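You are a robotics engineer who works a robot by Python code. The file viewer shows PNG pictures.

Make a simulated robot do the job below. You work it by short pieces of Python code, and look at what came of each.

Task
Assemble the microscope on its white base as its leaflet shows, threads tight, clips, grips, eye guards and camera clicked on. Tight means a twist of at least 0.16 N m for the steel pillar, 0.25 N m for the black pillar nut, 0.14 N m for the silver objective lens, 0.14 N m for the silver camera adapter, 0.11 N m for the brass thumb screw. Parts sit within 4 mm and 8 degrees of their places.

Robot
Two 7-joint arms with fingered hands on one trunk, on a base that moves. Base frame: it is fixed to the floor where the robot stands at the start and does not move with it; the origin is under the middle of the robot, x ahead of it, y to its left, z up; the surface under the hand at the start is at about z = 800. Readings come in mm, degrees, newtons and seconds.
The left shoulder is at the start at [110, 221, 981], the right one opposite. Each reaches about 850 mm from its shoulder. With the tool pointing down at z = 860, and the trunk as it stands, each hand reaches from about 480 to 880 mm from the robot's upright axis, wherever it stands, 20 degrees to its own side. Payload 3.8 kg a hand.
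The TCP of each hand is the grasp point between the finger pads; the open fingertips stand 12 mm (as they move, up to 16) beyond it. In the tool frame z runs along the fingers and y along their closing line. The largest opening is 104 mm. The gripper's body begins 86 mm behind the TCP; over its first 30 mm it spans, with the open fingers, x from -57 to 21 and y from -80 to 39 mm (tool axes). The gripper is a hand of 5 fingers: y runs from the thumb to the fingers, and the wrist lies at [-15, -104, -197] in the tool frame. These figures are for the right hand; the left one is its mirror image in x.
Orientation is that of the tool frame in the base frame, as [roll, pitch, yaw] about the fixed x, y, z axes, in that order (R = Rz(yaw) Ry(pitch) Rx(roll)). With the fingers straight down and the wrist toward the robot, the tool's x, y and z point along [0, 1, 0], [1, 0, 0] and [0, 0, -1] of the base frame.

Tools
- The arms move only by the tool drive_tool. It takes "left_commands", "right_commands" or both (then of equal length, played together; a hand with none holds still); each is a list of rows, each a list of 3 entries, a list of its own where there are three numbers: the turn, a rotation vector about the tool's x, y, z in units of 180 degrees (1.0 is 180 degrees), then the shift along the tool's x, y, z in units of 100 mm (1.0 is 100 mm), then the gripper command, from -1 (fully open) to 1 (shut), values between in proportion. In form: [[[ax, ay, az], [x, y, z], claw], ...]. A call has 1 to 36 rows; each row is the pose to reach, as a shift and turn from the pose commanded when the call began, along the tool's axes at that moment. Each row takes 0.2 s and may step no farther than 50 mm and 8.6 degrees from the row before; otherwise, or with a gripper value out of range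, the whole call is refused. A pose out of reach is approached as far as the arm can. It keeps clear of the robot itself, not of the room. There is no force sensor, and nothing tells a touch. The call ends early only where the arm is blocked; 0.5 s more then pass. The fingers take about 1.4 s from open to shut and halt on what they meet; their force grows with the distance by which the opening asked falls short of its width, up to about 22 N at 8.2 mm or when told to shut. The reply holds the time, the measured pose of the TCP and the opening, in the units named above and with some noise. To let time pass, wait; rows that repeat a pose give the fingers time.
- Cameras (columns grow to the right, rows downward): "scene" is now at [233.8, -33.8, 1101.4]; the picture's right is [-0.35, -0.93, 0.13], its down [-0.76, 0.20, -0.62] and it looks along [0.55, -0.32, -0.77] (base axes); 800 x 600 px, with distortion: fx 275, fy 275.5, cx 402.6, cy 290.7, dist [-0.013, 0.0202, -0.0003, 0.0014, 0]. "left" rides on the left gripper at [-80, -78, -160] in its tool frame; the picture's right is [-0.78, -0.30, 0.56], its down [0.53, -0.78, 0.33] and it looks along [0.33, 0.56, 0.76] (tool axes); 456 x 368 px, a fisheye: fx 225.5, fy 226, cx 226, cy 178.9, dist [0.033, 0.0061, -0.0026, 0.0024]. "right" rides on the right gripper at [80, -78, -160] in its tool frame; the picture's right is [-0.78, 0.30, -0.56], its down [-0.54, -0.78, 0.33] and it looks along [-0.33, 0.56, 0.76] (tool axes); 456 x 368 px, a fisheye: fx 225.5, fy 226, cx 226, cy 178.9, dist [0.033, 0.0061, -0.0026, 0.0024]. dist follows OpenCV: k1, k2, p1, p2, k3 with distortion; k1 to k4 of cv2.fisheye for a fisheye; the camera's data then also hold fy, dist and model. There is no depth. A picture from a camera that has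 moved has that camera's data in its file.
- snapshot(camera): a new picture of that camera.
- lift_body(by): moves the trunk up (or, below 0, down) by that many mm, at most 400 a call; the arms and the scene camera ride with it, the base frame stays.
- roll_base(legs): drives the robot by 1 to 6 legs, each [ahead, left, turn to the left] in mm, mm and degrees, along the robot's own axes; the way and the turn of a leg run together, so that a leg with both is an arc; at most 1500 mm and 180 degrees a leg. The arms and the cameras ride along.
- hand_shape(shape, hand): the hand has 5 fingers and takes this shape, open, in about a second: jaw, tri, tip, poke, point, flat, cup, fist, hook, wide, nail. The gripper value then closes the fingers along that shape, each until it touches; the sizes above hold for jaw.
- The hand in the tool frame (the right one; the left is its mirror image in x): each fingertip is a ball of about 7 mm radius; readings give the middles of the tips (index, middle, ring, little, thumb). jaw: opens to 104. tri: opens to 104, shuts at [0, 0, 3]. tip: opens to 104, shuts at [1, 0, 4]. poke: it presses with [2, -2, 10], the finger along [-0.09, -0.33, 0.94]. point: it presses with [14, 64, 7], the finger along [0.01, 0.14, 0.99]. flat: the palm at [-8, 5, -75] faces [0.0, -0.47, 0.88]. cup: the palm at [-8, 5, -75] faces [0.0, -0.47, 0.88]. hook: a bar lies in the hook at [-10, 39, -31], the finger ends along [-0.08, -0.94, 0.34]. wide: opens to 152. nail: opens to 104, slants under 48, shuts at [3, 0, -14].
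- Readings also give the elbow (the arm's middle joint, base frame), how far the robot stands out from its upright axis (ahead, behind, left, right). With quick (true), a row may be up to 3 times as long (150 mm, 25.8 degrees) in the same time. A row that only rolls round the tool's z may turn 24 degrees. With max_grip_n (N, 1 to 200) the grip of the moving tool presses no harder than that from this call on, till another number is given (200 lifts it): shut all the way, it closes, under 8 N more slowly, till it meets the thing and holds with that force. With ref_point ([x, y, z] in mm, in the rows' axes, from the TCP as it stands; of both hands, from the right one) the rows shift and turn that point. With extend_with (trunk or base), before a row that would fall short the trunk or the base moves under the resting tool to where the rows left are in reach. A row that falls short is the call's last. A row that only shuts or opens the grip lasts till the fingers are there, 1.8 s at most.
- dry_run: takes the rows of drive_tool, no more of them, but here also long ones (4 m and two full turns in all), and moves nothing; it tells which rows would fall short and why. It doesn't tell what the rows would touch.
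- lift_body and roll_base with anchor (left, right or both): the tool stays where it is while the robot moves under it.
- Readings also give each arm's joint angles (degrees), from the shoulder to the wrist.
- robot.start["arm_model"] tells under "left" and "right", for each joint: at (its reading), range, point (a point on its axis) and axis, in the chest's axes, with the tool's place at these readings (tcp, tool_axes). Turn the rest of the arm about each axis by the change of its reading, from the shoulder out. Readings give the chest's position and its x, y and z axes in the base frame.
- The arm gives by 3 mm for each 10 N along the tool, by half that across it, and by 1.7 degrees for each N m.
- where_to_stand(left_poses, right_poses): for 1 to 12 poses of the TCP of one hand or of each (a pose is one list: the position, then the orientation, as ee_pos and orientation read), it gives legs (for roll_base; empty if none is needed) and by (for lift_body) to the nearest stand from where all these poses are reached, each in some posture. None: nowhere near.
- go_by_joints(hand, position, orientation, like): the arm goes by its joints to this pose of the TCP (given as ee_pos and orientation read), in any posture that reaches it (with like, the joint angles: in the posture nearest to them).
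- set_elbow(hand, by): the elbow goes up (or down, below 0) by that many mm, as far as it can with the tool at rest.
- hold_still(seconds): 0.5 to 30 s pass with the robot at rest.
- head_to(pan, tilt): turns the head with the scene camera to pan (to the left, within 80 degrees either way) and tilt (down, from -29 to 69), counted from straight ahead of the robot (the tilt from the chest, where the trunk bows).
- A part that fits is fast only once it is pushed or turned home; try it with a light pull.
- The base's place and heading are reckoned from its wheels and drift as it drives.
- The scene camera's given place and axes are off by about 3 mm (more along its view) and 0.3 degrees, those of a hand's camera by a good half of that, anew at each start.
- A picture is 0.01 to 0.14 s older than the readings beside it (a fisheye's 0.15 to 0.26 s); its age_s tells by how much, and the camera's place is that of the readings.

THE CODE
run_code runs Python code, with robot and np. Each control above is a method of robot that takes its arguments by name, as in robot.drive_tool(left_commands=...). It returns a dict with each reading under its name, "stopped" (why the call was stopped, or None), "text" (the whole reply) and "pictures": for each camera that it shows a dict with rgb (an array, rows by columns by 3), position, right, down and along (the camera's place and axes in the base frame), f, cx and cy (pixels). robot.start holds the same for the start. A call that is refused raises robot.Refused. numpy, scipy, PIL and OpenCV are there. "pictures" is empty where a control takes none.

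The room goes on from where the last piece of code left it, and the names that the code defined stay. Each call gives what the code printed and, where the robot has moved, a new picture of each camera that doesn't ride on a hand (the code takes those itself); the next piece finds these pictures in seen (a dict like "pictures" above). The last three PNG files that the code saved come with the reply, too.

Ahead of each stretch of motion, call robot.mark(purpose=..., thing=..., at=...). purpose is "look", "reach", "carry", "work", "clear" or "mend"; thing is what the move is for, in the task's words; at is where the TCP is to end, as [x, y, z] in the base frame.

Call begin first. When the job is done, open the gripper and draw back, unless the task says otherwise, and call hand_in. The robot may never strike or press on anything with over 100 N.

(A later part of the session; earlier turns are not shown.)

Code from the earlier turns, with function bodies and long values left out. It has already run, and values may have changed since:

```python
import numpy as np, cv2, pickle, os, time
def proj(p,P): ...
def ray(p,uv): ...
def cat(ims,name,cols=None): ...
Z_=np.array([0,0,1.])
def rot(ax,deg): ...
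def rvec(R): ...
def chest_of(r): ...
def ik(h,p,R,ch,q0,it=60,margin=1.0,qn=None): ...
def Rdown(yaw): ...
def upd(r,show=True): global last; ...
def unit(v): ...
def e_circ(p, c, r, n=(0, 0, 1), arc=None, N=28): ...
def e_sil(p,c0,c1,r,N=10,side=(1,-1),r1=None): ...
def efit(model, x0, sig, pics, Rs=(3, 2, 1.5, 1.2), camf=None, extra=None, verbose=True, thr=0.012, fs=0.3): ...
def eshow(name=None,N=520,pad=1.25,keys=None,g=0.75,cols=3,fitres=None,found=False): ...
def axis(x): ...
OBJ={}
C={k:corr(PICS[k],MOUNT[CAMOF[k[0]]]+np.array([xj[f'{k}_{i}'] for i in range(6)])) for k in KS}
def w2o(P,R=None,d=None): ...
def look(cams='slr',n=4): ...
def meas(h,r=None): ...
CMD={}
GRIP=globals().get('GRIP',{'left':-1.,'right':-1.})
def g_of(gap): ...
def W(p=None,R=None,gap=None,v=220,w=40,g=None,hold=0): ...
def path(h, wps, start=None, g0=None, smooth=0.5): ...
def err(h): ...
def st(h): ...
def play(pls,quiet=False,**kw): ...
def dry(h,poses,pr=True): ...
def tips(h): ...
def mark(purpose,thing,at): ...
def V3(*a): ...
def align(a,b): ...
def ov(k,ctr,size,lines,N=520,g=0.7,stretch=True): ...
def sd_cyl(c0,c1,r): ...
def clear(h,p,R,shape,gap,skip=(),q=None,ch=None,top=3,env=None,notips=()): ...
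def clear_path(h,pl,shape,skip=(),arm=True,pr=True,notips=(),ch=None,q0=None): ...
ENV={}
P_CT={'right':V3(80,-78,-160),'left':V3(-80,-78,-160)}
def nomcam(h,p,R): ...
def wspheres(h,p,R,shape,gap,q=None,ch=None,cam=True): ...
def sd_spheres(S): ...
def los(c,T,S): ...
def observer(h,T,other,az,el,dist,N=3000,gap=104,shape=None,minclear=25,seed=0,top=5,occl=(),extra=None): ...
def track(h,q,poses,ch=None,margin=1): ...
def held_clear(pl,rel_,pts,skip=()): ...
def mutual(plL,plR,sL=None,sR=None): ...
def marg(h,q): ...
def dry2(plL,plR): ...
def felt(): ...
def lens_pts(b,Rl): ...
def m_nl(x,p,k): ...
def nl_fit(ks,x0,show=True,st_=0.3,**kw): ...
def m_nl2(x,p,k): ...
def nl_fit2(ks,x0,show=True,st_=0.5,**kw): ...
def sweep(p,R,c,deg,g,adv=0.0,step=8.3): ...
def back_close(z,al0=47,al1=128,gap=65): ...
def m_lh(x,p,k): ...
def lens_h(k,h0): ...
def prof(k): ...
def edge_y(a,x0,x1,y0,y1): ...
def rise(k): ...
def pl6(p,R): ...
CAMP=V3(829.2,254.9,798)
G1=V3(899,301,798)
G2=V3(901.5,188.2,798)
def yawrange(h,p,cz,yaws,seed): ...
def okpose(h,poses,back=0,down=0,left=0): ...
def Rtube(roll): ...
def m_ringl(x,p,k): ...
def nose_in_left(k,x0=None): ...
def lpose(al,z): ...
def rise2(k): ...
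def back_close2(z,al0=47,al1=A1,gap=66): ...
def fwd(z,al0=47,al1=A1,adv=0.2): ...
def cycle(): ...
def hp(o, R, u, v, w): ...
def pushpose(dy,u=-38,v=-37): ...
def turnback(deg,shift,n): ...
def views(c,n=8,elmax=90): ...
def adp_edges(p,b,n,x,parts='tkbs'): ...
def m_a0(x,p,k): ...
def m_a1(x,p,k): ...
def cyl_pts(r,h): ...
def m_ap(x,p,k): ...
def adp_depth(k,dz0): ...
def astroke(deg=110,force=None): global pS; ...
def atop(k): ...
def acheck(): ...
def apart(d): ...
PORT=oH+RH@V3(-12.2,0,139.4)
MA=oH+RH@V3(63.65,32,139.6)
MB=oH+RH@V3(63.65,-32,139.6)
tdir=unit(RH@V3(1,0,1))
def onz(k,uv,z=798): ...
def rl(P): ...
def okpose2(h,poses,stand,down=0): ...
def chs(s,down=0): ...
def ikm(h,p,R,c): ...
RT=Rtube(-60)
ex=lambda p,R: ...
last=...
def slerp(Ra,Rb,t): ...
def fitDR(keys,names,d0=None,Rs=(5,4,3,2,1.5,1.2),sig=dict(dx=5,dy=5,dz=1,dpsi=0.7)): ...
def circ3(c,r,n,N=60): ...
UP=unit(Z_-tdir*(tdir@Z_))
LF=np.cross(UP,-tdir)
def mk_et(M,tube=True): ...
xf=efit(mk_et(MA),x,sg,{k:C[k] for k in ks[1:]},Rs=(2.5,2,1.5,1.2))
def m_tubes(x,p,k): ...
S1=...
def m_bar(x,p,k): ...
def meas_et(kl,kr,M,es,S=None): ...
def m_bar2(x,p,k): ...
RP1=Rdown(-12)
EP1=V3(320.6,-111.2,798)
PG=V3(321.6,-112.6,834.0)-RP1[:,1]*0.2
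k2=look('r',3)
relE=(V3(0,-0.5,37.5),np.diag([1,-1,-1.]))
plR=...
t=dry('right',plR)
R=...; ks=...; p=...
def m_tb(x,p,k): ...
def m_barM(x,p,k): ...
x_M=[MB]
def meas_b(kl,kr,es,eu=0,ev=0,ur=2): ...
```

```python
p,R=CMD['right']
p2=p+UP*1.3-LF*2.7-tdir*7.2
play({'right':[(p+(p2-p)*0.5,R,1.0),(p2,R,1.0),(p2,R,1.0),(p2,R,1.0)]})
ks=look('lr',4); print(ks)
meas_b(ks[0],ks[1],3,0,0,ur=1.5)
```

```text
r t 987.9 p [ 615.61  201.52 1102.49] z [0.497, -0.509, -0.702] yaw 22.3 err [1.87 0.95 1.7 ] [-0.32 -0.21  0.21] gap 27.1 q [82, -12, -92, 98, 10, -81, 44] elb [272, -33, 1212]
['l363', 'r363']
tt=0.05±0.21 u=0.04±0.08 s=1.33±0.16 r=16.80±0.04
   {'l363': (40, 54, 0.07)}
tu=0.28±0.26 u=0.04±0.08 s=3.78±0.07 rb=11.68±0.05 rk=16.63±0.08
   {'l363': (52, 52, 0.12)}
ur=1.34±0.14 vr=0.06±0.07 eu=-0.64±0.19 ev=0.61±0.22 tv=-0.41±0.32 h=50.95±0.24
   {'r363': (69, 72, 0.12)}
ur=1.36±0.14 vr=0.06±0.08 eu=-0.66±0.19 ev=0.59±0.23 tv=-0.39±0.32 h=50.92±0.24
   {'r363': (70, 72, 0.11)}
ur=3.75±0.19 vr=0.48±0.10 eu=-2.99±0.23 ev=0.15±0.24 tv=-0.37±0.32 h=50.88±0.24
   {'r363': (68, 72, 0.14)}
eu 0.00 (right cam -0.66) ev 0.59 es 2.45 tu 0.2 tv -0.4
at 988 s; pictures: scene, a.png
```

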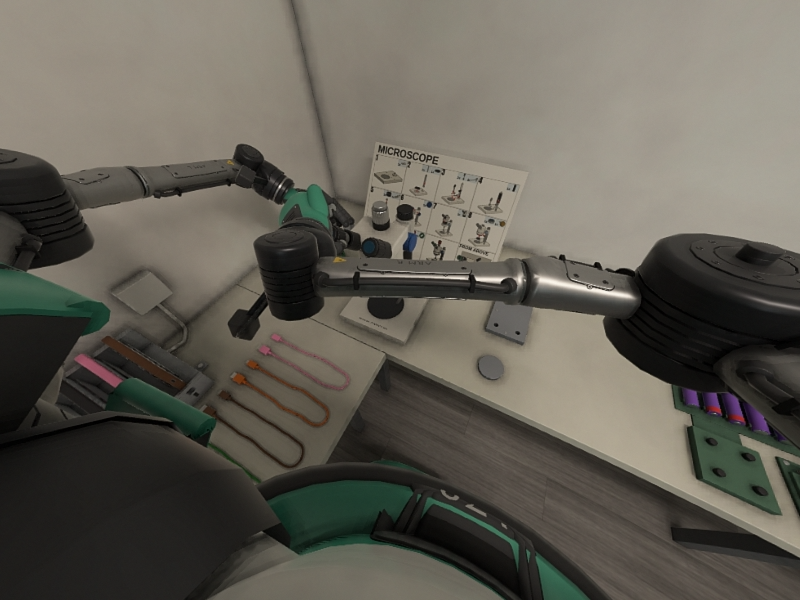

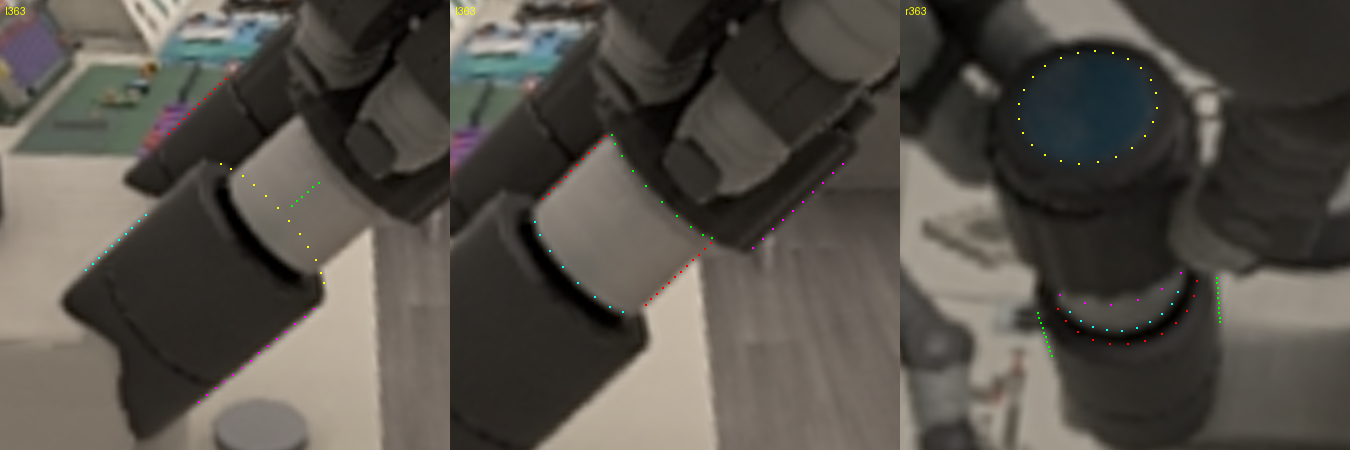

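```python
p,R=CMD['right']
c1=p-LF*0.55
pl=path('right',[W(c1-tdir*2,v=10),W(c1-tdir*7,v=12),W(c1-tdir*22,v=18)],smooth=0.3)
play({'right':pl+[pl[-1]]*2})
print(tips('right')[[0,1,4]])
ks=look('lr',4); print(ks)
xt=efit(m_tubes,dict(tt=0,u=0.2,v=0,s=1.3,da=-0.5,r=16.8),dict(tt=0.3,u=2,r=0.1),{ks[0]:C[ks[0]]},Rs=(2,1.5,1.2))
cat([ov(ks[0],MB+tdir*4,80,[],N=600,g=0.6),ov(ks[1],MB+tdir*15,80,[],N=600,g=0.6)],'a.png',2)
```

```text
r t 990.2 p [ 624.87  189.86 1087.19] z [0.495, -0.508, -0.705] yaw 22.2 err [0.69 0.84 1.95] [-0.24 -0.05  0.19] gap 26.2 q [77, -11, -92, 97, 7, -78, 41] elb [270, -40, 1192]
[[  9.8  21.3   3.9]
 [ -9.1  19.6   3.9]
 [  1.3 -21.    2.8]]
['l364', 'r364']
tt=0.06±0.23 u=-0.29±0.09 r=16.81±0.04
   {'l364': (34, 54, 0.05)}
at 990 s; pictures: scene, a.png
```

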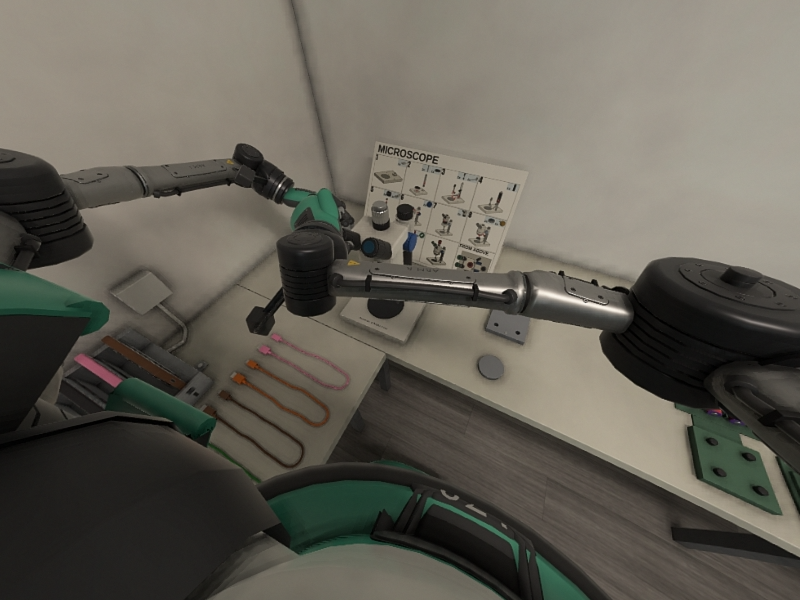

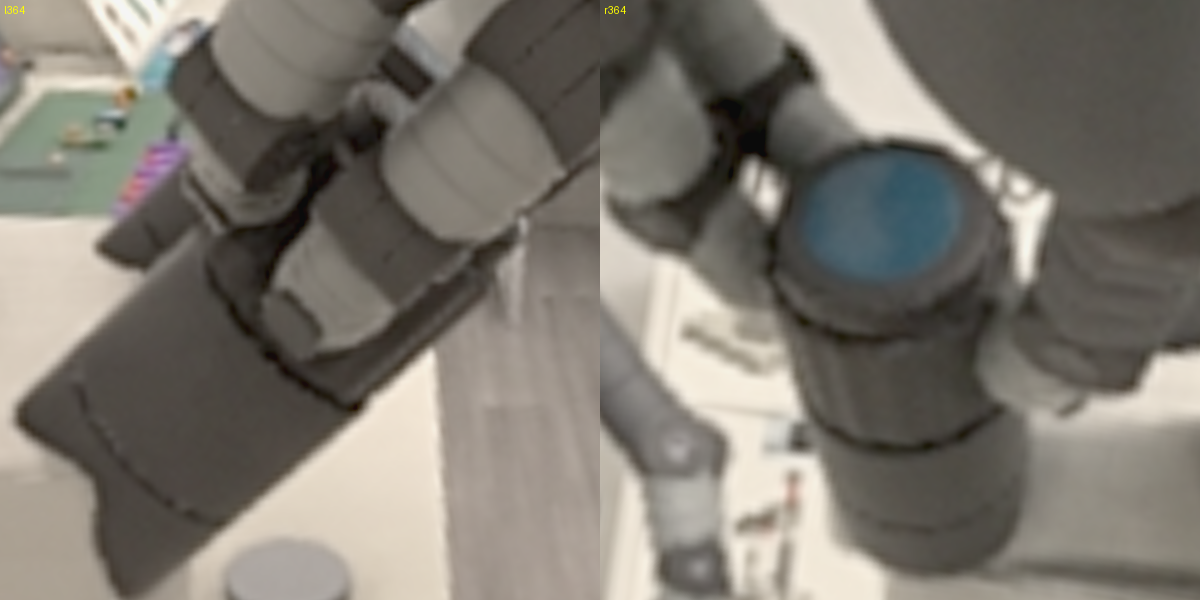

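```python
ENV['epB']=sd_cyl(MB,MB+tdir*33,16.8)
ETA=MA+tdir*33; ETB=MB+tdir*33; ATOP=PORT+Z_*34
ch=chest_of(last)
ql=np.array(last['left_joint angles'])
def trk(h,q,poses):
    qs=[];em=0;mm=99
    for x in poses:
        q,e=ik(h,*w2o(x[0],x[1]),ch,q,40,1); em=max(em,e); mm=min(mm,marg(h,q)); qs.append(q)
    return q,round(em,1),round(mm)
for yc in (-90,-75,-60):
    pl=path('left',[W(CAMP+Z_*110,Rdown(yc)),W(CAMP+Z_*28,Rdown(yc))]); q1,e1,m1=trk('left',ql,pl)
    pl2=path('left',[W(CAMP+Z_*200,Rdown(yc)),W(V3(760,190,1170),Rdown(-93)),W(ATOP+Z_*60,Rdown(-93)),W(ATOP+Z_*15,Rdown(-93))],start=pl[-1][:2]); q2,e2,m2=trk('left',q1,pl2)
    print('cam',yc,q1.round(),e1,m1,q2.round(),e2,m2)
for G,nm,T_ in ((G2,'g2',ETA),(G1,'g1',ETB)):
  for yg in (-60,-30,0,20):
    pl=path('left',[W(V3(780,200,1170),Rdown((yg-93)/2)),W(G+Z_*120,Rdown(yg)),W(G+Z_*12,Rdown(yg))],start=(ATOP+Z_*70,Rdown(-93))); q1,e1,m1=trk('left',q2,pl)
    print(nm,yg,q1.round(),e1,m1)
    for ro,sgn in ((120,-1),(150,-1),(180,-1),(200,-1),(180,1),(200,1),(225,1)):
        ye=-47-ro+(360 if sgn>0 else 0)
        pl2=path('left',[W(G+Z_*100,Rdown(yg)),W(V3(790,290,1050),Rdown(yg+(ye-yg)*0.4)),W(V3(660,270,1160),slerp(Rdown(yg+(ye-yg)*0.8),Rtube(ro),0.5)),W(T_+tdir*60,Rtube(ro)),W(T_+tdir*2,Rtube(ro))],start=pl[-1][:2]); q3,e3,m3=trk('left',q1,pl2)
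        print('     ',ro,sgn,q3.round(),e3,m3)
```

```text
cam -90 [  69.   61. -102.   52.  -33.   46.   93.] 0.1 43 [ 110.   71. -101.  105.  -72.   58.  161.] 0.0 11
cam -75 [  72.   67. -105.   64.  -39.   32.  111.] 0.0 40 [ 111.   71. -102.  105.  -72.   58.  161.] 0.0 11
cam -60 [  77.   70. -112.   73.  -56.   19.  142.] 0.1 22 [ 113.   71. -105.  105.  -71.   58.  161.] 0.1 11
g2 -60 [ 67.  42. -97.  28. -41.  35. 122.] 0.1 10
      120 -1 [104.  92. -97. 137. -77.  56.  87.] 0.0 4
      150 -1 [104.  80. -93. 134. -81.  74.  74.] 0.0 7
      180 -1 [105.  69. -93. 134. -88.  89.  62.] 0.0 4
      200 -1 [ 118.   62. -107.  135.  -91.   93.   53.] 0.0 1
      180 1 [ -2. 146.  -7. 132. 159. -35. 171.] 149.6 1
      200 1 [ -2. 146.  -1. 131. 142. -43. 171.] 150.6 1
      225 1 [ -3. 146.   8. 133. 122. -52. 171.] 136.6 1
g2 -30 [  86.   40. -146.   46.  -32.   11.  171.] 22.6 1
      120 -1 [ 141.   92. -133.  137.  -78.   57.   88.] 15.8 1
      150 -1 [ 134.   78. -124.  134.  -77.   69.   73.] 15.6 1
      180 -1 [ 130.   67. -120.  134.  -83.   80.   61.] 15.4 1
      200 -1 [ 128.   60. -118.  135.  -89.   88.   53.] 15.3 1
      180 1 [ 144.   63. -146.  108.  131.  -73.  171.] 108.7 1
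      200 1 [ 149.   58. -146.  114.  120.  -76.  171.] 135.2 1
      225 1 [ -3. 146.   8. 133. 122. -52. 171.] 146.7 1
g2 0 [  81.   41. -146.   44.   -8.    3.  171.] 68.4 1
      120 -1 [ 150.   93. -142.  137.  -78.   57.   88.] 60.0 1
      150 -1 [ 144.   76. -135.  134.  -76.   66.   73.] 59.1 1
      180 -1 [ 139.   64. -129.  134.  -80.   77.   60.] 58.8 1
      200 -1 [ 136.   58. -126.  135.  -86.   84.   53.] 58.5 1
      180 1 [ 144.   63. -146.  108.  131.  -73.  171.] 103.5 1
      200 1 [ 149.   58. -146.  114.  120.  -76.  171.] 89.5 1
      225 1 [  18.   49.  -15.  143.   35. -114.  171.] 76.3 1
g2 20 [  85.   30. -142.   44.   81.  -44.  100.] 94.8 1
      120 -1 [ 149.   93. -142.  137.  102.  -57.  -92.] 0.1 1
      150 -1 [ 144.   76. -135.  134.  105.  -66. -107.] 0.1 1
      180 -1 [ 140.   64. -130.  134.  100.  -76. -120.] 0.1 1
      200 -1 [ 138.   57. -128.  135.   94.  -83. -127.] 0.0 1
      180 1 [ 144.   63. -146.  108.  131.  -73.  171.] 103.6 1
      200 1 [ 149.   58. -146.  114.  120.  -76.  171.] 89.6 1
      225 1 [  18.   49.  -15.  143.   35. -114.  171.] 73.9 1
g1 -60 [  67.   59. -104.   41.  -27.   34.  110.] 0.1 10
      120 -1 [ 111.  100. -103.  132.  -70.   61.   73.] 0.0 10
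      150 -1 [ 111.   90. -100.  131.  -78.   76.   61.] 0.0 11
      180 -1 [ 111.   81. -100.  133.  -88.   89.   49.] 0.0 5
      200 -1 [ 119.   76. -109.  136.  -95.   95.   41.] 0.0 1
      180 1 [  0. 146. -13. 129. 154. -39. 171.] 149.7 1
      200 1 [  1. 146.  -8. 130. 137. -44. 171.] 150.6 1
      225 1 [  1. 146.  -1. 134. 116. -50. 171.] 136.6 1
g1 -30 [  91.   58. -146.   60.  -45.    6.  171.] 18.1 1
      120 -1 [ 143.  103. -132.  132.  -75.   67.   75.] 9.9 1
      150 -1 [ 137.   89. -126.  131.  -77.   76.   61.] 9.6 1
      180 -1 [ 133.   79. -122.  133.  -86.   86.   49.] 9.4 1
      200 -1 [ 131.   74. -122.  136.  -94.   92.   41.] 9.3 1
      180 1 [ 149.   79. -146.  109.  117.  -81.  171.] 131.7 1
      200 1 [  1. 146.  -8. 130. 137. -44. 171.] 135.5 1
      225 1 [  1. 146.  -1. 134. 116. -50. 171.] 145.6 1
g1 0 [  85.   55. -146.   55.  -18.    2.  171.] 65.4 1
      120 -1 [ 40. 106. -39. 132. -58.  49.  65.] 55.8 1
      150 -1 [ 147.   89. -136.  131.  -77.   76.   61.] 54.8 1
      180 -1 [ 143.   78. -133.  133.  -84.   83.   49.] 54.5 1
      200 -1 [ 141.   72. -132.  136.  -92.   88.   41.] 54.4 1
      180 1 [ 149.   79. -146.  109.  117.  -81.  171.] 95.3 1
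      200 1 [ 169.  134. -146.  143.   63. -114.  171.] 96.8 1
      225 1 [  12.   58.   -3.  143.   43. -114.  171.] 102.7 1
g1 20 [  92.   49. -144.   63.   65.  -40.  107.] 95.4 1
      120 -1 [ 148.  104. -137.  132.  104.  -69. -104.] 0.1 1
      150 -1 [ 146.   89. -135.  131.  103.  -76. -119.] 0.1 1
      180 -1 [ 143.   78. -133.  133.   96.  -83. -131.] 0.1 1
      200 -1 [ 142.   72. -133.  136.   89.  -88. -139.] 0.0 1
      180 1 [ 149.   79. -146.  109.  117.  -81.  171.] 95.4 1
      200 1 [ 169.  134. -146.  143.   63. -114.  171.] 96.8 1
      225 1 [  12.   58.   -3.  143.   43. -114.  171.] 48.9 1
at 990 s; pictures: none, as the robot has not moved
```

```python
ch0=chest_of(last)
for down in (70,110):
  ch=(ch0[0]-Z_*down,ch0[1]); print('DOWN',down)
  for yc,yp in ((-90,-110),(-100,-120)):
    pl=path('left',[W(CAMP+Z_*110,Rdown(yc)),W(CAMP+Z_*28,Rdown(yc))]); q1,e1,m1=trk('left',ql,pl)
    pl2=path('left',[W(CAMP+Z_*200,Rdown(yc)),W(V3(760,190,1170),Rdown(yp)),W(ATOP+Z_*60,Rdown(yp)),W(ATOP+Z_*15,Rdown(yp))],start=pl[-1][:2]); q2,e2,m2=trk('left',q1,pl2)
    print('cam',yc,yp,q1.round(),e1,m1,q2.round(),e2,m2)
  for G,nm,T_ in ((G2,'g2',ETA),(G1,'g1',ETB)):
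    for yg in (-75,-60,-50):
      pl=path('left',[W(V3(780,200,1170),Rdown((yg-110)/2)),W(G+Z_*120,Rdown(yg)),W(G+Z_*12,Rdown(yg))],start=(ATOP+Z_*70,Rdown(-120))); q1,e1,m1=trk('left',q2,pl)
      print(nm,yg,q1.round(),e1,m1)
      if yg==-60:
       for ro,sgn in ((120,-1),(150,-1),(180,-1),(200,-1),(215,-1)):
        ye=-47-ro+(360 if sgn>0 else 0)
        pl2=path('left',[W(G+Z_*100,Rdown(yg)),W(V3(810,270,1050),Rdown(yg+(ye-yg)*0.4)),W(V3(670,240,1160),slerp(Rdown(yg+(ye-yg)*0.8),Rtube(ro),0.5)),W(T_+tdir*45,Rtube(ro)),W(T_+tdir*2,Rtube(ro))],start=pl[-1][:2]); q3,e3,m3=trk('left',q1,pl2)
        print('     ',ro,sgn,q3.round(),e3,m3)
ch=ch0
```

```text
DOWN 70
cam -90 -110 [  80.   69. -104.   64.  -42.   49.  104.] 0.0 39 [113.  65. -95.  93. -58.  73. 142.] 0.0 28
cam -100 -120 [  79.   65. -102.   56.  -40.   58.   93.] 0.0 39 [112.  62. -95.  88. -53.  78. 130.] 0.0 22
g2 -75 [ 74.  46. -97.  30. -42.  49. 111.] 0.1 28
g2 -60 [  78.   54. -103.   48.  -54.   34.  138.] 0.0 20
      120 -1 [112.  89. -91. 134. -68.  65.  90.] 0.0 9
      150 -1 [112.  77. -89. 130. -71.  82.  75.] 0.0 8
      180 -1 [ 127.   67. -104.  130.  -74.   92.   60.] 0.0 1
      200 -1 [ 142.   58. -120.  132.  -76.   91.   48.] 0.0 1
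      215 -1 [ 147.   52. -125.  134.  -79.   92.   41.] 0.0 1
g2 -50 [  81.   56. -108.   55.  -67.   28.  162.] 0.0 2
g1 -75 [  75.   62. -103.   41.  -33.   50.  102.] 0.0 31
g1 -60 [  79.   68. -108.   56.  -42.   35.  124.] 0.0 23
      120 -1 [117.  97. -96. 129. -64.  71.  78.] 0.0 14
      150 -1 [117.  86. -93. 127. -70.  86.  63.] 0.0 9
      180 -1 [ 129.   77. -106.  129.  -77.   96.   48.] 0.0 1
      200 -1 [ 144.   71. -123.  132.  -82.   97.   38.] 0.0 1
      215 -1 [ 150.   67. -129.  135.  -87.   97.   30.] 0.0 1
g1 -50 [  83.   71. -112.   63.  -54.   27.  145.] 0.1 13
DOWN 110
cam -90 -110 [  86.   72. -105.   68.  -47.   52.  109.] 0.0 36 [116.  62. -93.  90. -56.  78. 143.] 0.0 23
cam -100 -120 [  84.   68. -103.   61.  -43.   60.   98.] 0.0 36 [115.  59. -93.  85. -52.  83. 132.] 0.0 18
g2 -75 [ 80.  51. -99.  40. -47.  49. 118.] 0.1 26
g2 -60 [  84.   57. -105.   54.  -58.   37.  145.] 0.0 18
      120 -1 [117.  86. -89. 131. -64.  70.  92.] 0.0 12
      150 -1 [117.  75. -87. 127. -66.  86.  76.] 0.0 4
      180 -1 [ 146.   62. -117.  126.  -66.   90.   56.] 0.0 1
      200 -1 [ 156.   53. -128.  128.  -67.   89.   43.] 0.0 1
      215 -1 [ 159.   48. -131.  131.  -70.   90.   35.] 0.0 1
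g2 -50 [  91.   58. -117.   60.  -67.   30.  165.] 0.0 1
g1 -75 [  81.   66. -104.   48.  -39.   51.  109.] 0.0 26
g1 -60 [  87.   72. -110.   61.  -49.   38.  131.] 0.0 22
      120 -1 [121.  94. -93. 126. -61.  76.  81.] 0.0 17
      150 -1 [121.  83. -91. 123. -66.  90.  65.] 0.0 4
      180 -1 [ 148.   73. -119.  125.  -70.   96.   47.] 0.0 1
      200 -1 [ 159.   66. -132.  128.  -74.   96.   35.] 0.0 1
      215 -1 [ 163.   61. -137.  132.  -78.   96.   26.] 0.0 1
g1 -50 [  91.   74. -114.   68.  -62.   31.  152.] 0.0 11
at 990 s; pictures: none, as the robot has not moved
```

```python
DOWN=60
chd=(ch0[0]-Z_*DOWN,ch0[1]); ch=chd
RG=Rtube(178); RC=Rdown(-110)
qP,_=ik('left',*w2o(ATOP+Z_*20,RC),chd,np.array([113,65,-95,93,-58,73,142.]))
qA,_=ik('left',*w2o(ETA+tdir*5,RG),chd,np.array([127,67,-104,130,-74,92,60.]))
qB,_=ik('left',*w2o(ETB+tdir*5,RG),chd,qA)
oth=np.vstack([wspheres('left',ATOP+Z_*22,RC,'tri',44,q=qP,ch=chd),wspheres('left',ETA+tdir*10,RG,'tri',40,q=qA,ch=chd)])
T=(ATOP+(ETA+ETB)/2)/2
_last=last; last=dict(last); last['chest position']=list(chd[0])
_los=los
try:
    los=lambda c,T_,S: (_los(c,T_,S) if len(S)!=len(oth) else 10)
    ex=lambda p,R: 0
    resR=observer('right',T,oth,(212,240),(2,20),(165,215),N=10000,gap=50,minclear=32,top=8)
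finally: last=_last; los=_los
ch=ch0
for o in resR:
    pc=nomcam('right',o[1],o[2]); print(np.round(proj(pc,np.array([ATOP,ETA,ETB]))).tolist(),[round(_los(pc['position'],X,wspheres('right',o[1],o[2],'tri',50,cam=False))) for X in (ATOP,ETA,ETB)])
```

```text
0 4.41 [ 663.  -11. 1088.] z [ 0.73 -0.04 -0.69] y [0.63 0.43 0.65] uv [124.  53.] az el d [215.   6. 189.] (32.0, 'other', 'index')
1 4.45 [ 643.   -6. 1077.] z [ 0.71  0.01 -0.7 ] y [0.61 0.48 0.63] uv [152.  63.] az el d [213.   3. 211.] (35.7, 'other', 'middle')
2 4.53 [ 651.  -13. 1104.] z [ 0.79 -0.04 -0.62] y [0.57 0.45 0.69] uv [119.  66.] az el d [213.   5. 203.] (32.7, 'other', 'index')
3 4.56 [ 698.   -7. 1110.] z [ 0.85  0.18 -0.49] y [0.44 0.27 0.86] uv [58. 86.] az el d [224.   3. 175.] (35.8, 'other', 'index')
4 4.58 [ 678.  -25. 1096.] z [ 0.79  0.02 -0.61] y [0.5  0.55 0.67] uv [126.  39.] az el d [225.   2. 207.] (41.5, 'other', 'index')
5 4.59 [ 705.  -11. 1098.] z [ 0.78  0.12 -0.62] y [0.51 0.46 0.73] uv [91. 49.] az el d [229.   5. 182.] (33.8, 'other', 'index')
6 4.6 [ 654.   -9. 1052.] z [ 0.62  0.09 -0.78] y [0.75 0.21 0.63] uv [112.  54.] az el d [214.   7. 186.] (51.2, 'other', 'index')
7 4.6 [ 668.  -14. 1049.] z [ 0.61  0.12 -0.78] y [0.73 0.31 0.61] uv [115.  40.] az el d [221.   5. 189.] (42.6, 'nut', 'tipI')
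[[164.0, 95.0], [70.0, 7.0], [85.0, 6.0]] [60, 60, 60]
[[186.0, 101.0], [109.0, 21.0], [117.0, 20.0]] [57, 60, 60]
[[154.0, 107.0], [74.0, 22.0], [85.0, 20.0]] [60, 60, 60]
[[111.0, 126.0], [-11.0, 35.0], [13.0, 48.0]] [60, 60, 60]
[[159.0, 84.0], [85.0, -17.0], [99.0, -2.0]] [60, 60, 60]
[[136.0, 95.0], [30.0, -8.0], [56.0, 9.0]] [60, 60, 60]
[[163.0, 82.0], [43.0, 28.0], [58.0, 21.0]] [60, 60, 60]
[[166.0, 73.0], [45.0, 8.0], [67.0, 9.0]] [60, 60, 60]
at 990 s; pictures: none, as the robot has not moved
```

```python
rng=np.random.default_rng(1)
pr0,Rr0=CMD['right']; env=dict(ENV,other=sd_spheres(oth))
TG=np.array([ATOP+Z_*8,ETA+tdir*8,ETB+tdir*8])
pc0=nomcam('right',np.zeros(3),np.eye(3))
out=[]
for i in range(14000):
    a=np.radians(rng.uniform(205,240)); e=np.radians(rng.uniform(2,22)); d=rng.uniform(165,235)
    c=T+d*V3(np.cos(e)*np.cos(a),np.cos(e)*np.sin(a),np.sin(e))
    uv=V3(rng.uniform(70,330),rng.uniform(60,250)); v=np.ravel(ray(pc0,uv))
    R=rot(unit(T-c),rng.uniform(-90,90))@align(Rr0@v,T-c)@Rr0
    p=c-R@P_CT['right']
    U=proj(pc0,(TG-p)@R)
    if U[:,1].min()<42 or U[:,1].max()>330 or U[:,0].min()<35 or U[:,0].max()>420 or np.hypot(U[:,0]-226,U[:,1]-179).max()>200: continue
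    S=wspheres('right',p,R,'tri',50,cam=False)
    if min(_los(c,X,S) for X in TG)<22: continue
    cl=clear('right',p,R,'tri',50,env=env,top=1)[0]
    if cl[0]<32: continue
    cost=np.linalg.norm(p-pr0)/300+np.degrees(np.linalg.norm(rvec(R@Rr0.T)))/60+d/50+abs(np.degrees(a)-224)/15+abs(np.degrees(e)-12)/15
    out.append((cost,p,R,np.degrees(a),np.degrees(e),d,U))
out.sort(key=lambda o:o[0]); print(len(out)); resR=[]
for o in out[:40]:
    q,e=ik('right',*w2o(o[1],o[2]),chd,np.array(last['right_joint angles']),80,6)
    if e>0.5: continue
    cl=clear('right',o[1],o[2],'tri',50,env=env,q=q,ch=chd,top=1)[0]
    if cl[0]<30: continue
    resR.append(o); print(len(resR)-1,round(o[0],2),o[1].round(),o[2][:,2].round(2),o[2][:,1].round(2),np.round(o[3:6]),o[6].round().tolist(),cl,q.round())
    if len(resR)>7: break
```

```text
29
0 6.06 [ 650.    8. 1063.] [ 0.51  0.4  -0.76] [0.71 0.3  0.64] [225.  11. 223.] [[172.0, 113.0], [55.0, 85.0], [76.0, 78.0]] (40.7, 'other', 'index') [ 115.   11. -134.   80.   67.   28.   55.]
1 6.32 [ 647.    2. 1047.] [ 0.38  0.34 -0.86] [0.74 0.44 0.5 ] [228.  13. 224.] [[193.0, 88.0], [75.0, 54.0], [101.0, 48.0]] (35.1, 'head', 'tipI') [ 78.  18. -75.  73. 115. -38. -39.]
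2 6.35 [ 651.   -2. 1082.] [ 0.52  0.24 -0.82] [0.62 0.55 0.55] [226.  15. 233.] [[187.0, 110.0], [86.0, 54.0], [110.0, 51.0]] (32.9, 'other', 'index') [ 82.  20. -78.  77. 118. -33. -50.]
3 6.41 [ 639.   16. 1065.] [ 0.53  0.28 -0.8 ] [0.79 0.18 0.58] [214.  16. 203.] [[174.0, 113.0], [48.0, 97.0], [63.0, 77.0]] (34.0, 'other', 'index') [ 84.  26. -87.  93.  72. -17.  19.]
4 6.52 [ 613.    1. 1035.] [ 0.37  0.39 -0.85] [0.86 0.19 0.47] [220.  13. 230.] [[181.0, 80.0], [64.0, 76.0], [79.0, 61.0]] (34.8, 'head', 'tipI') [ 77.  27. -79.  89.  97. -29.  -6.]
5 6.77 [ 654.   15. 1057.] [ 0.42  0.49 -0.76] [0.67 0.4  0.63] [231.  10. 231.] [[185.0, 114.0], [72.0, 85.0], [96.0, 82.0]] (33.6, 'head', 'tipI') [ 71.  14. -67.  68. 124. -42. -52.]
6 6.84 [ 595.   19. 1006.] [ 0.25  0.68 -0.69] [ 0.97 -0.11  0.24] [226.  13. 232.] [[141.0, 76.0], [37.0, 137.0], [48.0, 116.0]] (33.2, 'head', 'tipI') [ 62.  25. -66.  88.  92. -38.  16.]
7 6.95 [ 604.    0. 1040.] [ 0.5   0.3  -0.81] [0.83 0.07 0.55] [212.  11. 228.] [[171.0, 85.0], [60.0, 77.0], [66.0, 64.0]] (41.0, 'head', 'tipI') [ 77.  33. -83. 100.  61. -21.  31.]
at 990 s; pictures: none, as the robot has not moved
```

```python
POR,ROR=resR[3][1],resR[3][2]
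p,R=CMD['right']
pl1=[(p,R,g_of(46))]+path('right',[W(p+tdir*48,v=120)],g0=g_of(46),smooth=0.3)
clear_path('right',pl1,'tri')
plR=path('right',[W(V3(545,130,1150),slerp(R,ROR,0.2),v=200),W(V3(575,45,1140),slerp(R,ROR,0.7)),W(POR+Z_*DOWN,ROR,v=160)],start=pl1[-1][:2],g0=g_of(46))
RCP=Rdown(-90)
pl0,Rl0=CMD['left']
plL=path('left',[W(V3(790,235,975),slerp(Rl0,RCP,0.4),v=150),W(CAMP+Z_*138,RCP,gap=68,v=150)])
clear_path('right',plR,'tri'); clear_path('left',plL,'tri'); mutual(plL,plR,'tri','tri'); dry2(plL,pl1+plR)
q,e=track('right',np.array(last['right_joint angles']),pl1+plR); print(q.round(),e)
for dz in (60,40,20,0): print(clear('right',POR+Z_*dz,ROR,'tri',46,q=q,ch=(ch0[0]-Z_*(60-dz),ch0[1])))
```

```text
right clear [(4.5, 'epB', 'tipI', 0), (8.7, 'epA', 'thumb', 0), (10.6, 'head', 'tipI', 0), (62.2, 'adp', 'tipM', 0), (96.2, 'arm', 'tipT', 0)] ik 0.1 rows 5
right clear [(22.8, 'epB', 'tipI', 0), (24.2, 'epA', 'tipT', 1), (55.6, 'head', 'tipI', 0), (58.3, 'adp', 'tipI', 8), (113.5, 'gripR', 'tipT', 10)] ik 0.1 rows 11
left clear [(41.7, 'arm', 'tipI', 0), (45.1, 'head', 'tipI', 0), (55.8, 'gripL', 'middle', 0), (74.9, 'lampL', 'tipM', 0), (82.5, 'lensm', 'tipI', 0)] ik 0.1 rows 7
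mutual (59.6, 0, (np.int64(98), np.int64(95)))
dry2: every row is in reach
[ 73.  24. -74.  92.  70. -26.  11.] 0.08670602989040943
[(61.2, 'adp', 'tipI'), (64.2, 'head', 'tipT'), (111.3, 'epA', 'tipT')]
[(53.2, 'head', 'tipT'), (53.8, 'adp', 'tipI'), (96.2, 'nut', 'tipM')]
[(46.7, 'head', 'tipI'), (52.2, 'adp', 'tipI'), (80.0, 'nut', 'tipM')]
[(33.0, 'head', 'tipI'), (52.2, 'adp', 'tipI'), (65.8, 'nut', 'tipM')]
at 990 s; pictures: scene
```

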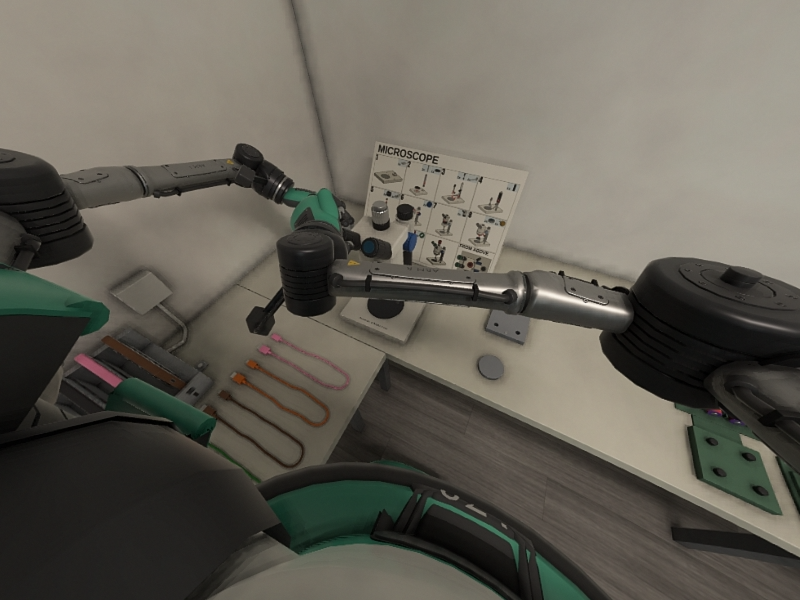

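```python
mark('clear','eyepiece',pl1[-1][0])
ok=play({'right':pl1})
kE=look('l',4)
if ok:
    mark('reach','red camera',CAMP+Z_*30)
    ok=play({'left':plL,'right':plR})
ks=look('slr',3); print(kE,ks)
cat([ov(kE[0],MB+tdir*15,110,[],N=600,g=0.6),ov(ks[2],T,170,[],N=600,g=0.6)],'a.png',2)
```

```text
r t 992.7 p [ 601.74  214.04 1120.59] z [0.496, -0.509, -0.703] yaw 22.2 err [1.21 0.67 1.41] [-0.22 -0.21  0.11] gap 45.0 q [79, -13, -88, 101, 9, -85, 40] elb [276, -30, 1200]
l t 995.3 p [828.33 255.15 936.19] z [0.004, -0.003, -1.0] yaw -89.8 err [-0.87  0.25  0.19] [-0.2 -0.2  0.2] gap 66.5 q [85, 73, -103, 69, -48, 52, 110] elb [582, 530, 1244]
r t 995.3 p [ 639.89   17.24 1127.19] z [0.529, 0.276, -0.802] yaw 13.4 err [1.3  0.76 2.49] [-0.29 -0.28  0.27] gap 45.3 q [75, 24, -75, 93, 70, -25, 12] elb [146, -165, 1186]
['l365'] ['s366', 'l366', 'r366']
at 995 s; pictures: scene, a.png
```

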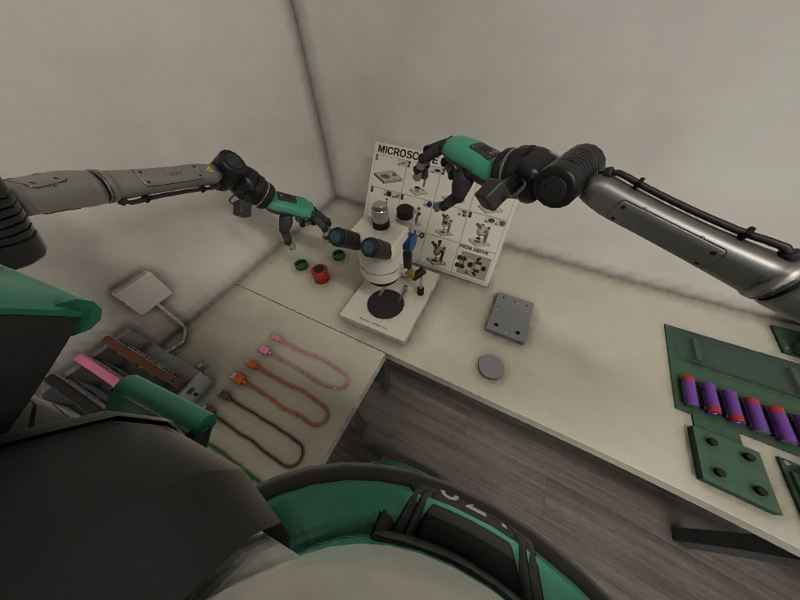

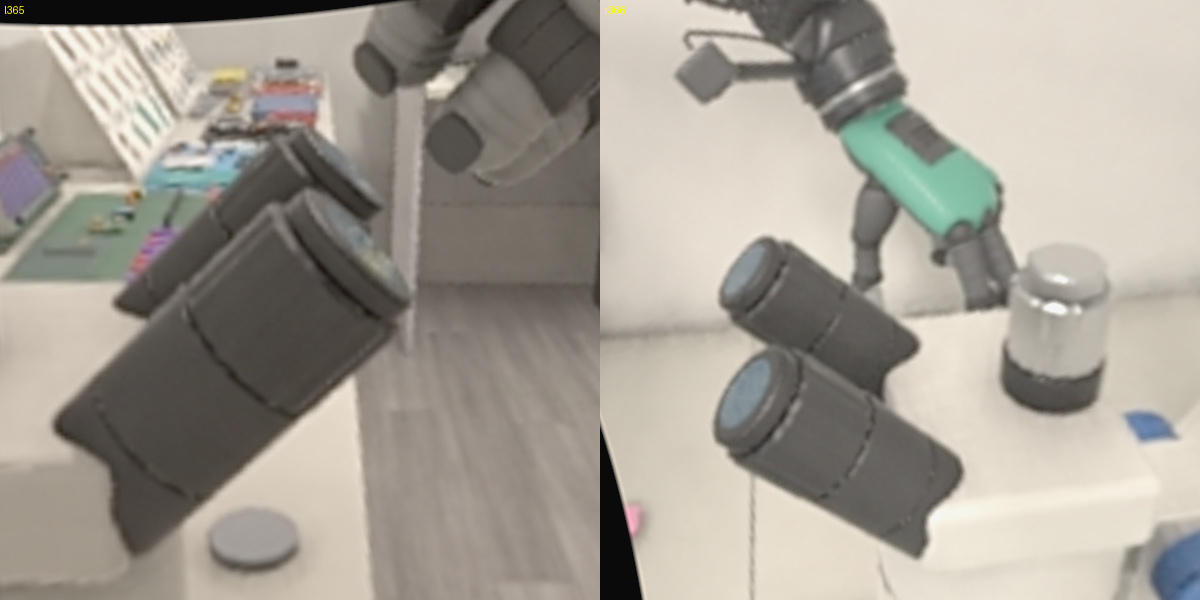

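```python
eb={h:err(h)[0] for h in CMD}; Rb={h:CMD[h][1] for h in CMD}
r=upd(robot.lift_body(by=-DOWN))
for h in CMD:
    CMD[h]=(meas(h)[0],meas(h)[1]); st(h)
print(last['chest position'],last['robot x, y, heading'])
ch=chest_of(last)
ks=look('slr',4); print(ks)
print(OBJ['cam'][1])
cat([ov(ks[1],CAMP+Z_*20,130,[],N=600,g=0.6),ov(ks[2],T,170,[],N=600,g=0.6)],'a.png',2)
```

```text
l t 996.6 p [828.22 256.55 878.19] z [0.004, -0.003, -1.0] yaw -89.8 err [0. 0. 0.] [0. 0. 0.] gap 66.5 q [64, 76, -73, 73, -59, 55, 114] elb [580, 539, 1156]
r t 996.6 p [ 639.79   18.24 1068.69] z [0.528, 0.275, -0.803] yaw 13.3 err [0. 0. 0.] [0. 0. 0.] gap 45.3 q [61, 19, -56, 96, 61, -39, 4] elb [154, -137, 1056]
[148.3, 266.7, 1204.4] [151.4, 266.7, -43.2]
['s367', 'l367', 'r367']
{'x': 829.1677216601089, 'y': 254.87542696625994, 'z': 798.0812709389861, 'h': 39.0967437076315, 'r': 22.184168908920572}
at 997 s; pictures: scene, a.png
```

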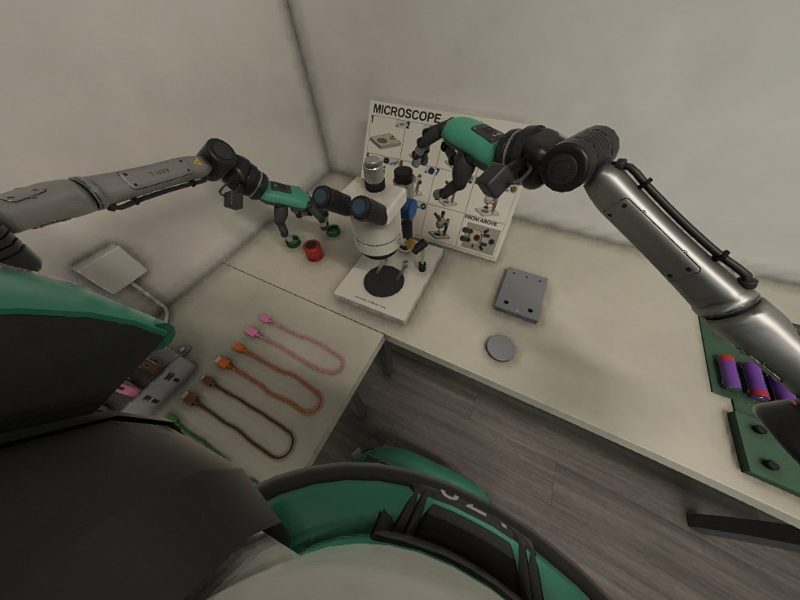

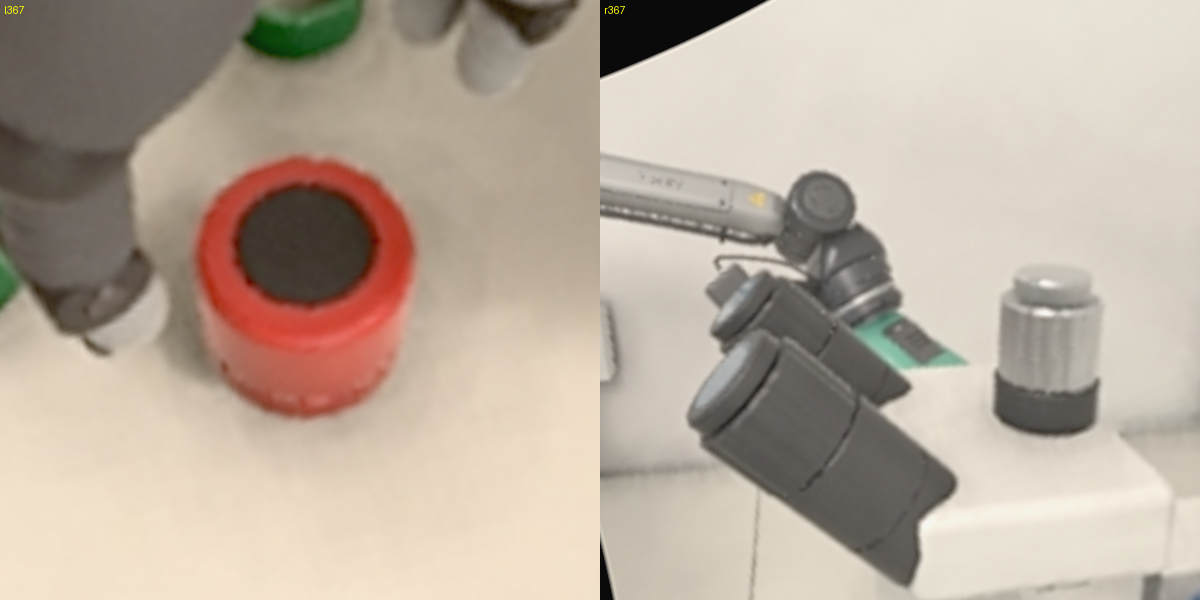

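```python
def m_rc(x,p,k):
    n=axis(x); c=V3(x['x'],x['y'],x['z']); F=lambda t:c+n*t
    return [e_circ(p,F(x['h']-1),x['r']-0.5,n,arc='far'),e_circ(p,F(0.5),x['r']-0.3,n,arc='near'),e_sil(p,F(3),F(x['h']-4),x['r'],N=7),e_circ(p,F(x['h']),x['rd'],n,N=24)]
xc0=dict(x=829.2,y=254.9,z=798,h=39,r=22.2,rd=14.3)
xc=efit(m_rc,xc0,dict(x=3,y=3,h=2,r=1,rd=1),{k:C[k] for k in ('l366','l367')}); i1=eshow(None,N=450)
xcs=efit(m_rc,xc,dict(x=3,y=3),{k:C[k] for k in ('s367',)}); i2=eshow(None,N=450)
def m_gd(x,p,k):
    n=axis(x); c=V3(x['x'],x['y'],x['z']); F=lambda t:c+n*t
    return [e_circ(p,F(x['h']-0.5),x['r']-0.3,n,arc='far'),e_circ(p,F(0.4),x['r']-0.2,n,arc='near'),e_sil(p,F(2),F(x['h']-2),x['r'],N=3),e_circ(p,F(x['h']),x['ri'],n,N=24)]
i3=[ov('l366',G1+Z_*7,70,[],N=450),ov('l366',G2+Z_*7,70,[],N=450),ov('l351',G2+Z_*7,70,[],N=450)]
cat(i1+i2+i3,'a.png',3)
```

```text
x=827.71±0.17 y=255.74±0.17 h=41.84±0.59 r=22.40±0.11 rd=14.61±0.09
   {'l366': (65, 66, 0.12), 'l367': (25, 66, 0.32)}
x=828.42±0.24 y=255.43±0.15
   {'s367': (63, 66, 0.12)}
at 997 s; pictures: a.png
```

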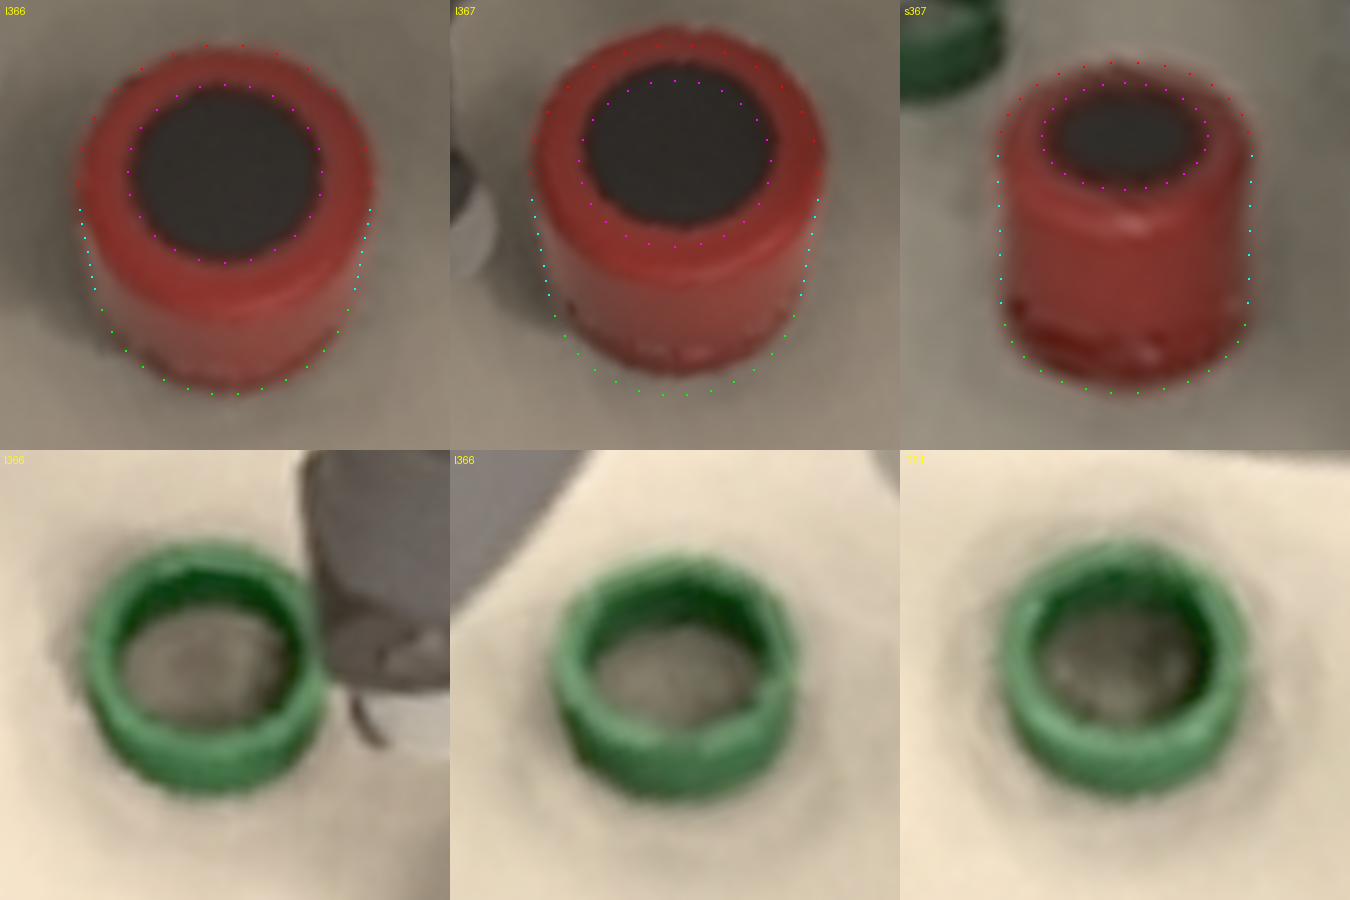

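```python
x7=efit(m_rc,dict(xc,x=829.5,y=254.2,h=41),dict(x=3,y=3,h=2),{'l367':C['l367']}); i1=eshow(None,N=450)
x6=efit(m_rc,dict(xc,h=41),dict(x=3,y=3,h=2),{'l366':C['l366']})
xg0=dict(x=G1[0],y=G1[1],z=798,h=14.5,r=18.7,ri=15)
xg1=efit(m_gd,xg0,dict(x=3,y=3,h=2,r=1,ri=1),{'l366':C['l366']}); i2=eshow(None,N=450)
xg2=efit(m_gd,dict(xg0,x=G2[0],y=G2[1]),dict(x=3,y=3,h=2,r=1,ri=1),{k:C[k] for k in ('l366',)}); i3=eshow(None,N=450)
xg2b=efit(m_gd,dict(xg0,x=G2[0],y=G2[1]),dict(x=3,y=3,h=2,r=1,ri=1),{k:C[k] for k in ('l351',)})
cat(i1+i2+i3,'a.png',3)
print(tips('left')[[0,1,4]])
```

```text
x=829.54±0.12 y=253.28±0.12 h=42.58±0.28
   {'l367': (66, 66, 0.3)}
x=827.68±0.12 y=255.78±0.12 h=41.87±0.38
   {'l366': (65, 66, 0.12)}
x=901.15±0.29 y=303.50±0.13 h=12.37±0.66 r=19.88±0.19 ri=15.00±0.12
   {'l366': (55, 58, 0.2)}
x=899.94±0.27 y=189.32±0.23 h=17.77±0.57 r=18.48±0.18 ri=16.40±0.21
   {'l366': (54, 58, 0.2)}
x=902.65±0.27 y=187.78±0.21 h=13.45±0.69 r=19.75±0.18 ri=14.81±0.14
   {'l351': (56, 58, 0.18)}
[[ -9.3  41.3   4.4]
 [  8.9  41.3   4.4]
 [  0.1 -42.7   2.9]]
at 997 s; pictures: a.png
```

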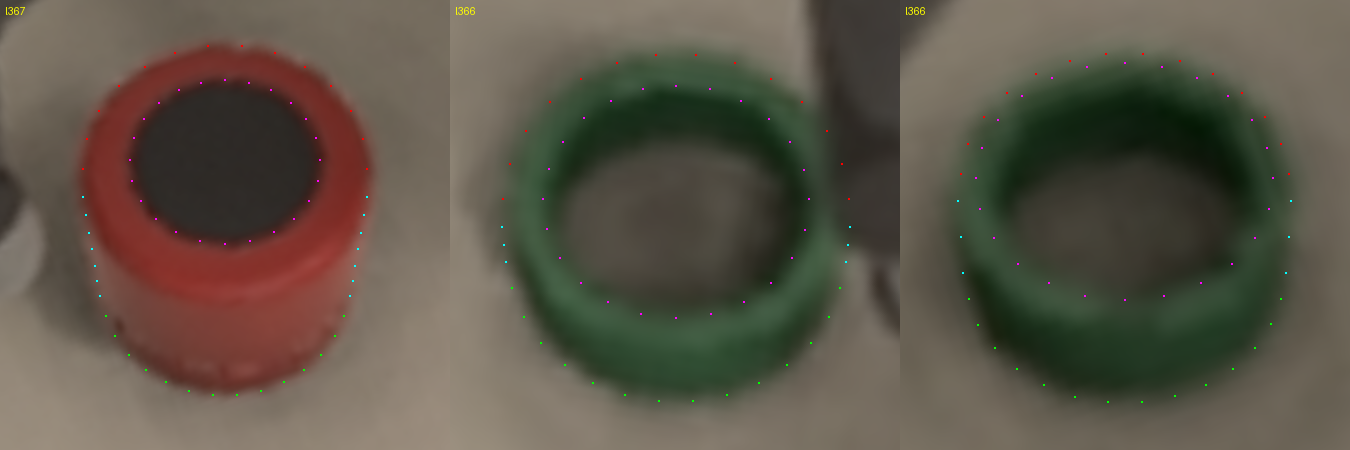

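```python
PG=V3(829.0,254.0,798+30.0)
mark('reach','red camera',PG)
pl=path('left',[W(PG,RCP,gap=60,v=90)])
clear_path('left',pl,'tri')
play({'left':pl+[(PG,RCP,1.0)]},max_grip_n=18)
print(tips('left')[[0,1,4]])
ks=look('l',3)
x7=efit(m_rc,dict(xc,x=829,y=254,h=42),dict(x=3,y=3,h=2),{ks[0]:C[ks[0]]}); i1=eshow('a.png',N=450,pad=1.8)
ENV.pop('cam',None)
p,R=meas('left'); relC=(R.T@(V3(x7['x'],x7['y'],798)-p),np.diag([1,-1,-1.])); print(relC[0])
PRE=ATOP+Z_*(30+14)
plL=path('left',[W(PG+Z_*50,v=120),W(V3(800,235,1110),Rdown(-98),v=240),W(V3(725,165,1185),Rdown(-106),v=220),W(ATOP+Z_*75,RC,v=160),W(PRE,RC,v=80)])
clear_path('left',plL,'tri'); held_clear(plL,relC,cyl_pts(22.4,42)); mutual(plL,[(*CMD['right'],GRIP['right'])],'tri','tri'); dry('left',plL+[(ATOP+Z_*12,RC,1)])
```

```text
left clear [(7.9, 'cam', 'tipT', 5), (17.0, 'desk', 'tipM', 5), (44.1, 'g2', 'tipM', 5), (45.6, 'g1', 'tipT', 5), (88.9, 'base', 'index', 5)] ik 0.0 rows 6
l t 999.6 p [827.94 252.95 823.99] z [-0.005, -0.002, -1.0] yaw -89.9 err [-1.06 -1.05 -4.01] [-0.1   0.3   0.11] gap 38.9 q [60, 71, -74, 66, -56, 52, 109] elb [586, 523, 1137]
[[ -9.5  24.1   3.9]
 [  8.5  24.4   4.2]
 [ -0.5 -30.3   3.1]]
x=828.41±0.18 y=256.53±0.20 h=45.17±0.35
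   {'l368': (34, 66, 0.22)}
[ 0.61 -3.63 25.98]
left clear [(22.6, 'desk', 'tipM', 0), (33.0, 'adp', 'tipM', 16), (55.4, 'g2', 'middle', 0), (56.2, 'g1', 'tipT', 0), (67.0, 'head', 'tipM', 16)] ik 0.0 rows 17
held [(7.6, 'desk', 0), (18.2, 'adp', 16), (40.7, 'g1', 0), (52.1, 'head', 16)]
mutual (54.9, 16, (np.int64(28), np.int64(2)))
left dry: every row is in reach
at 1000 s; pictures: scene, a.png
```

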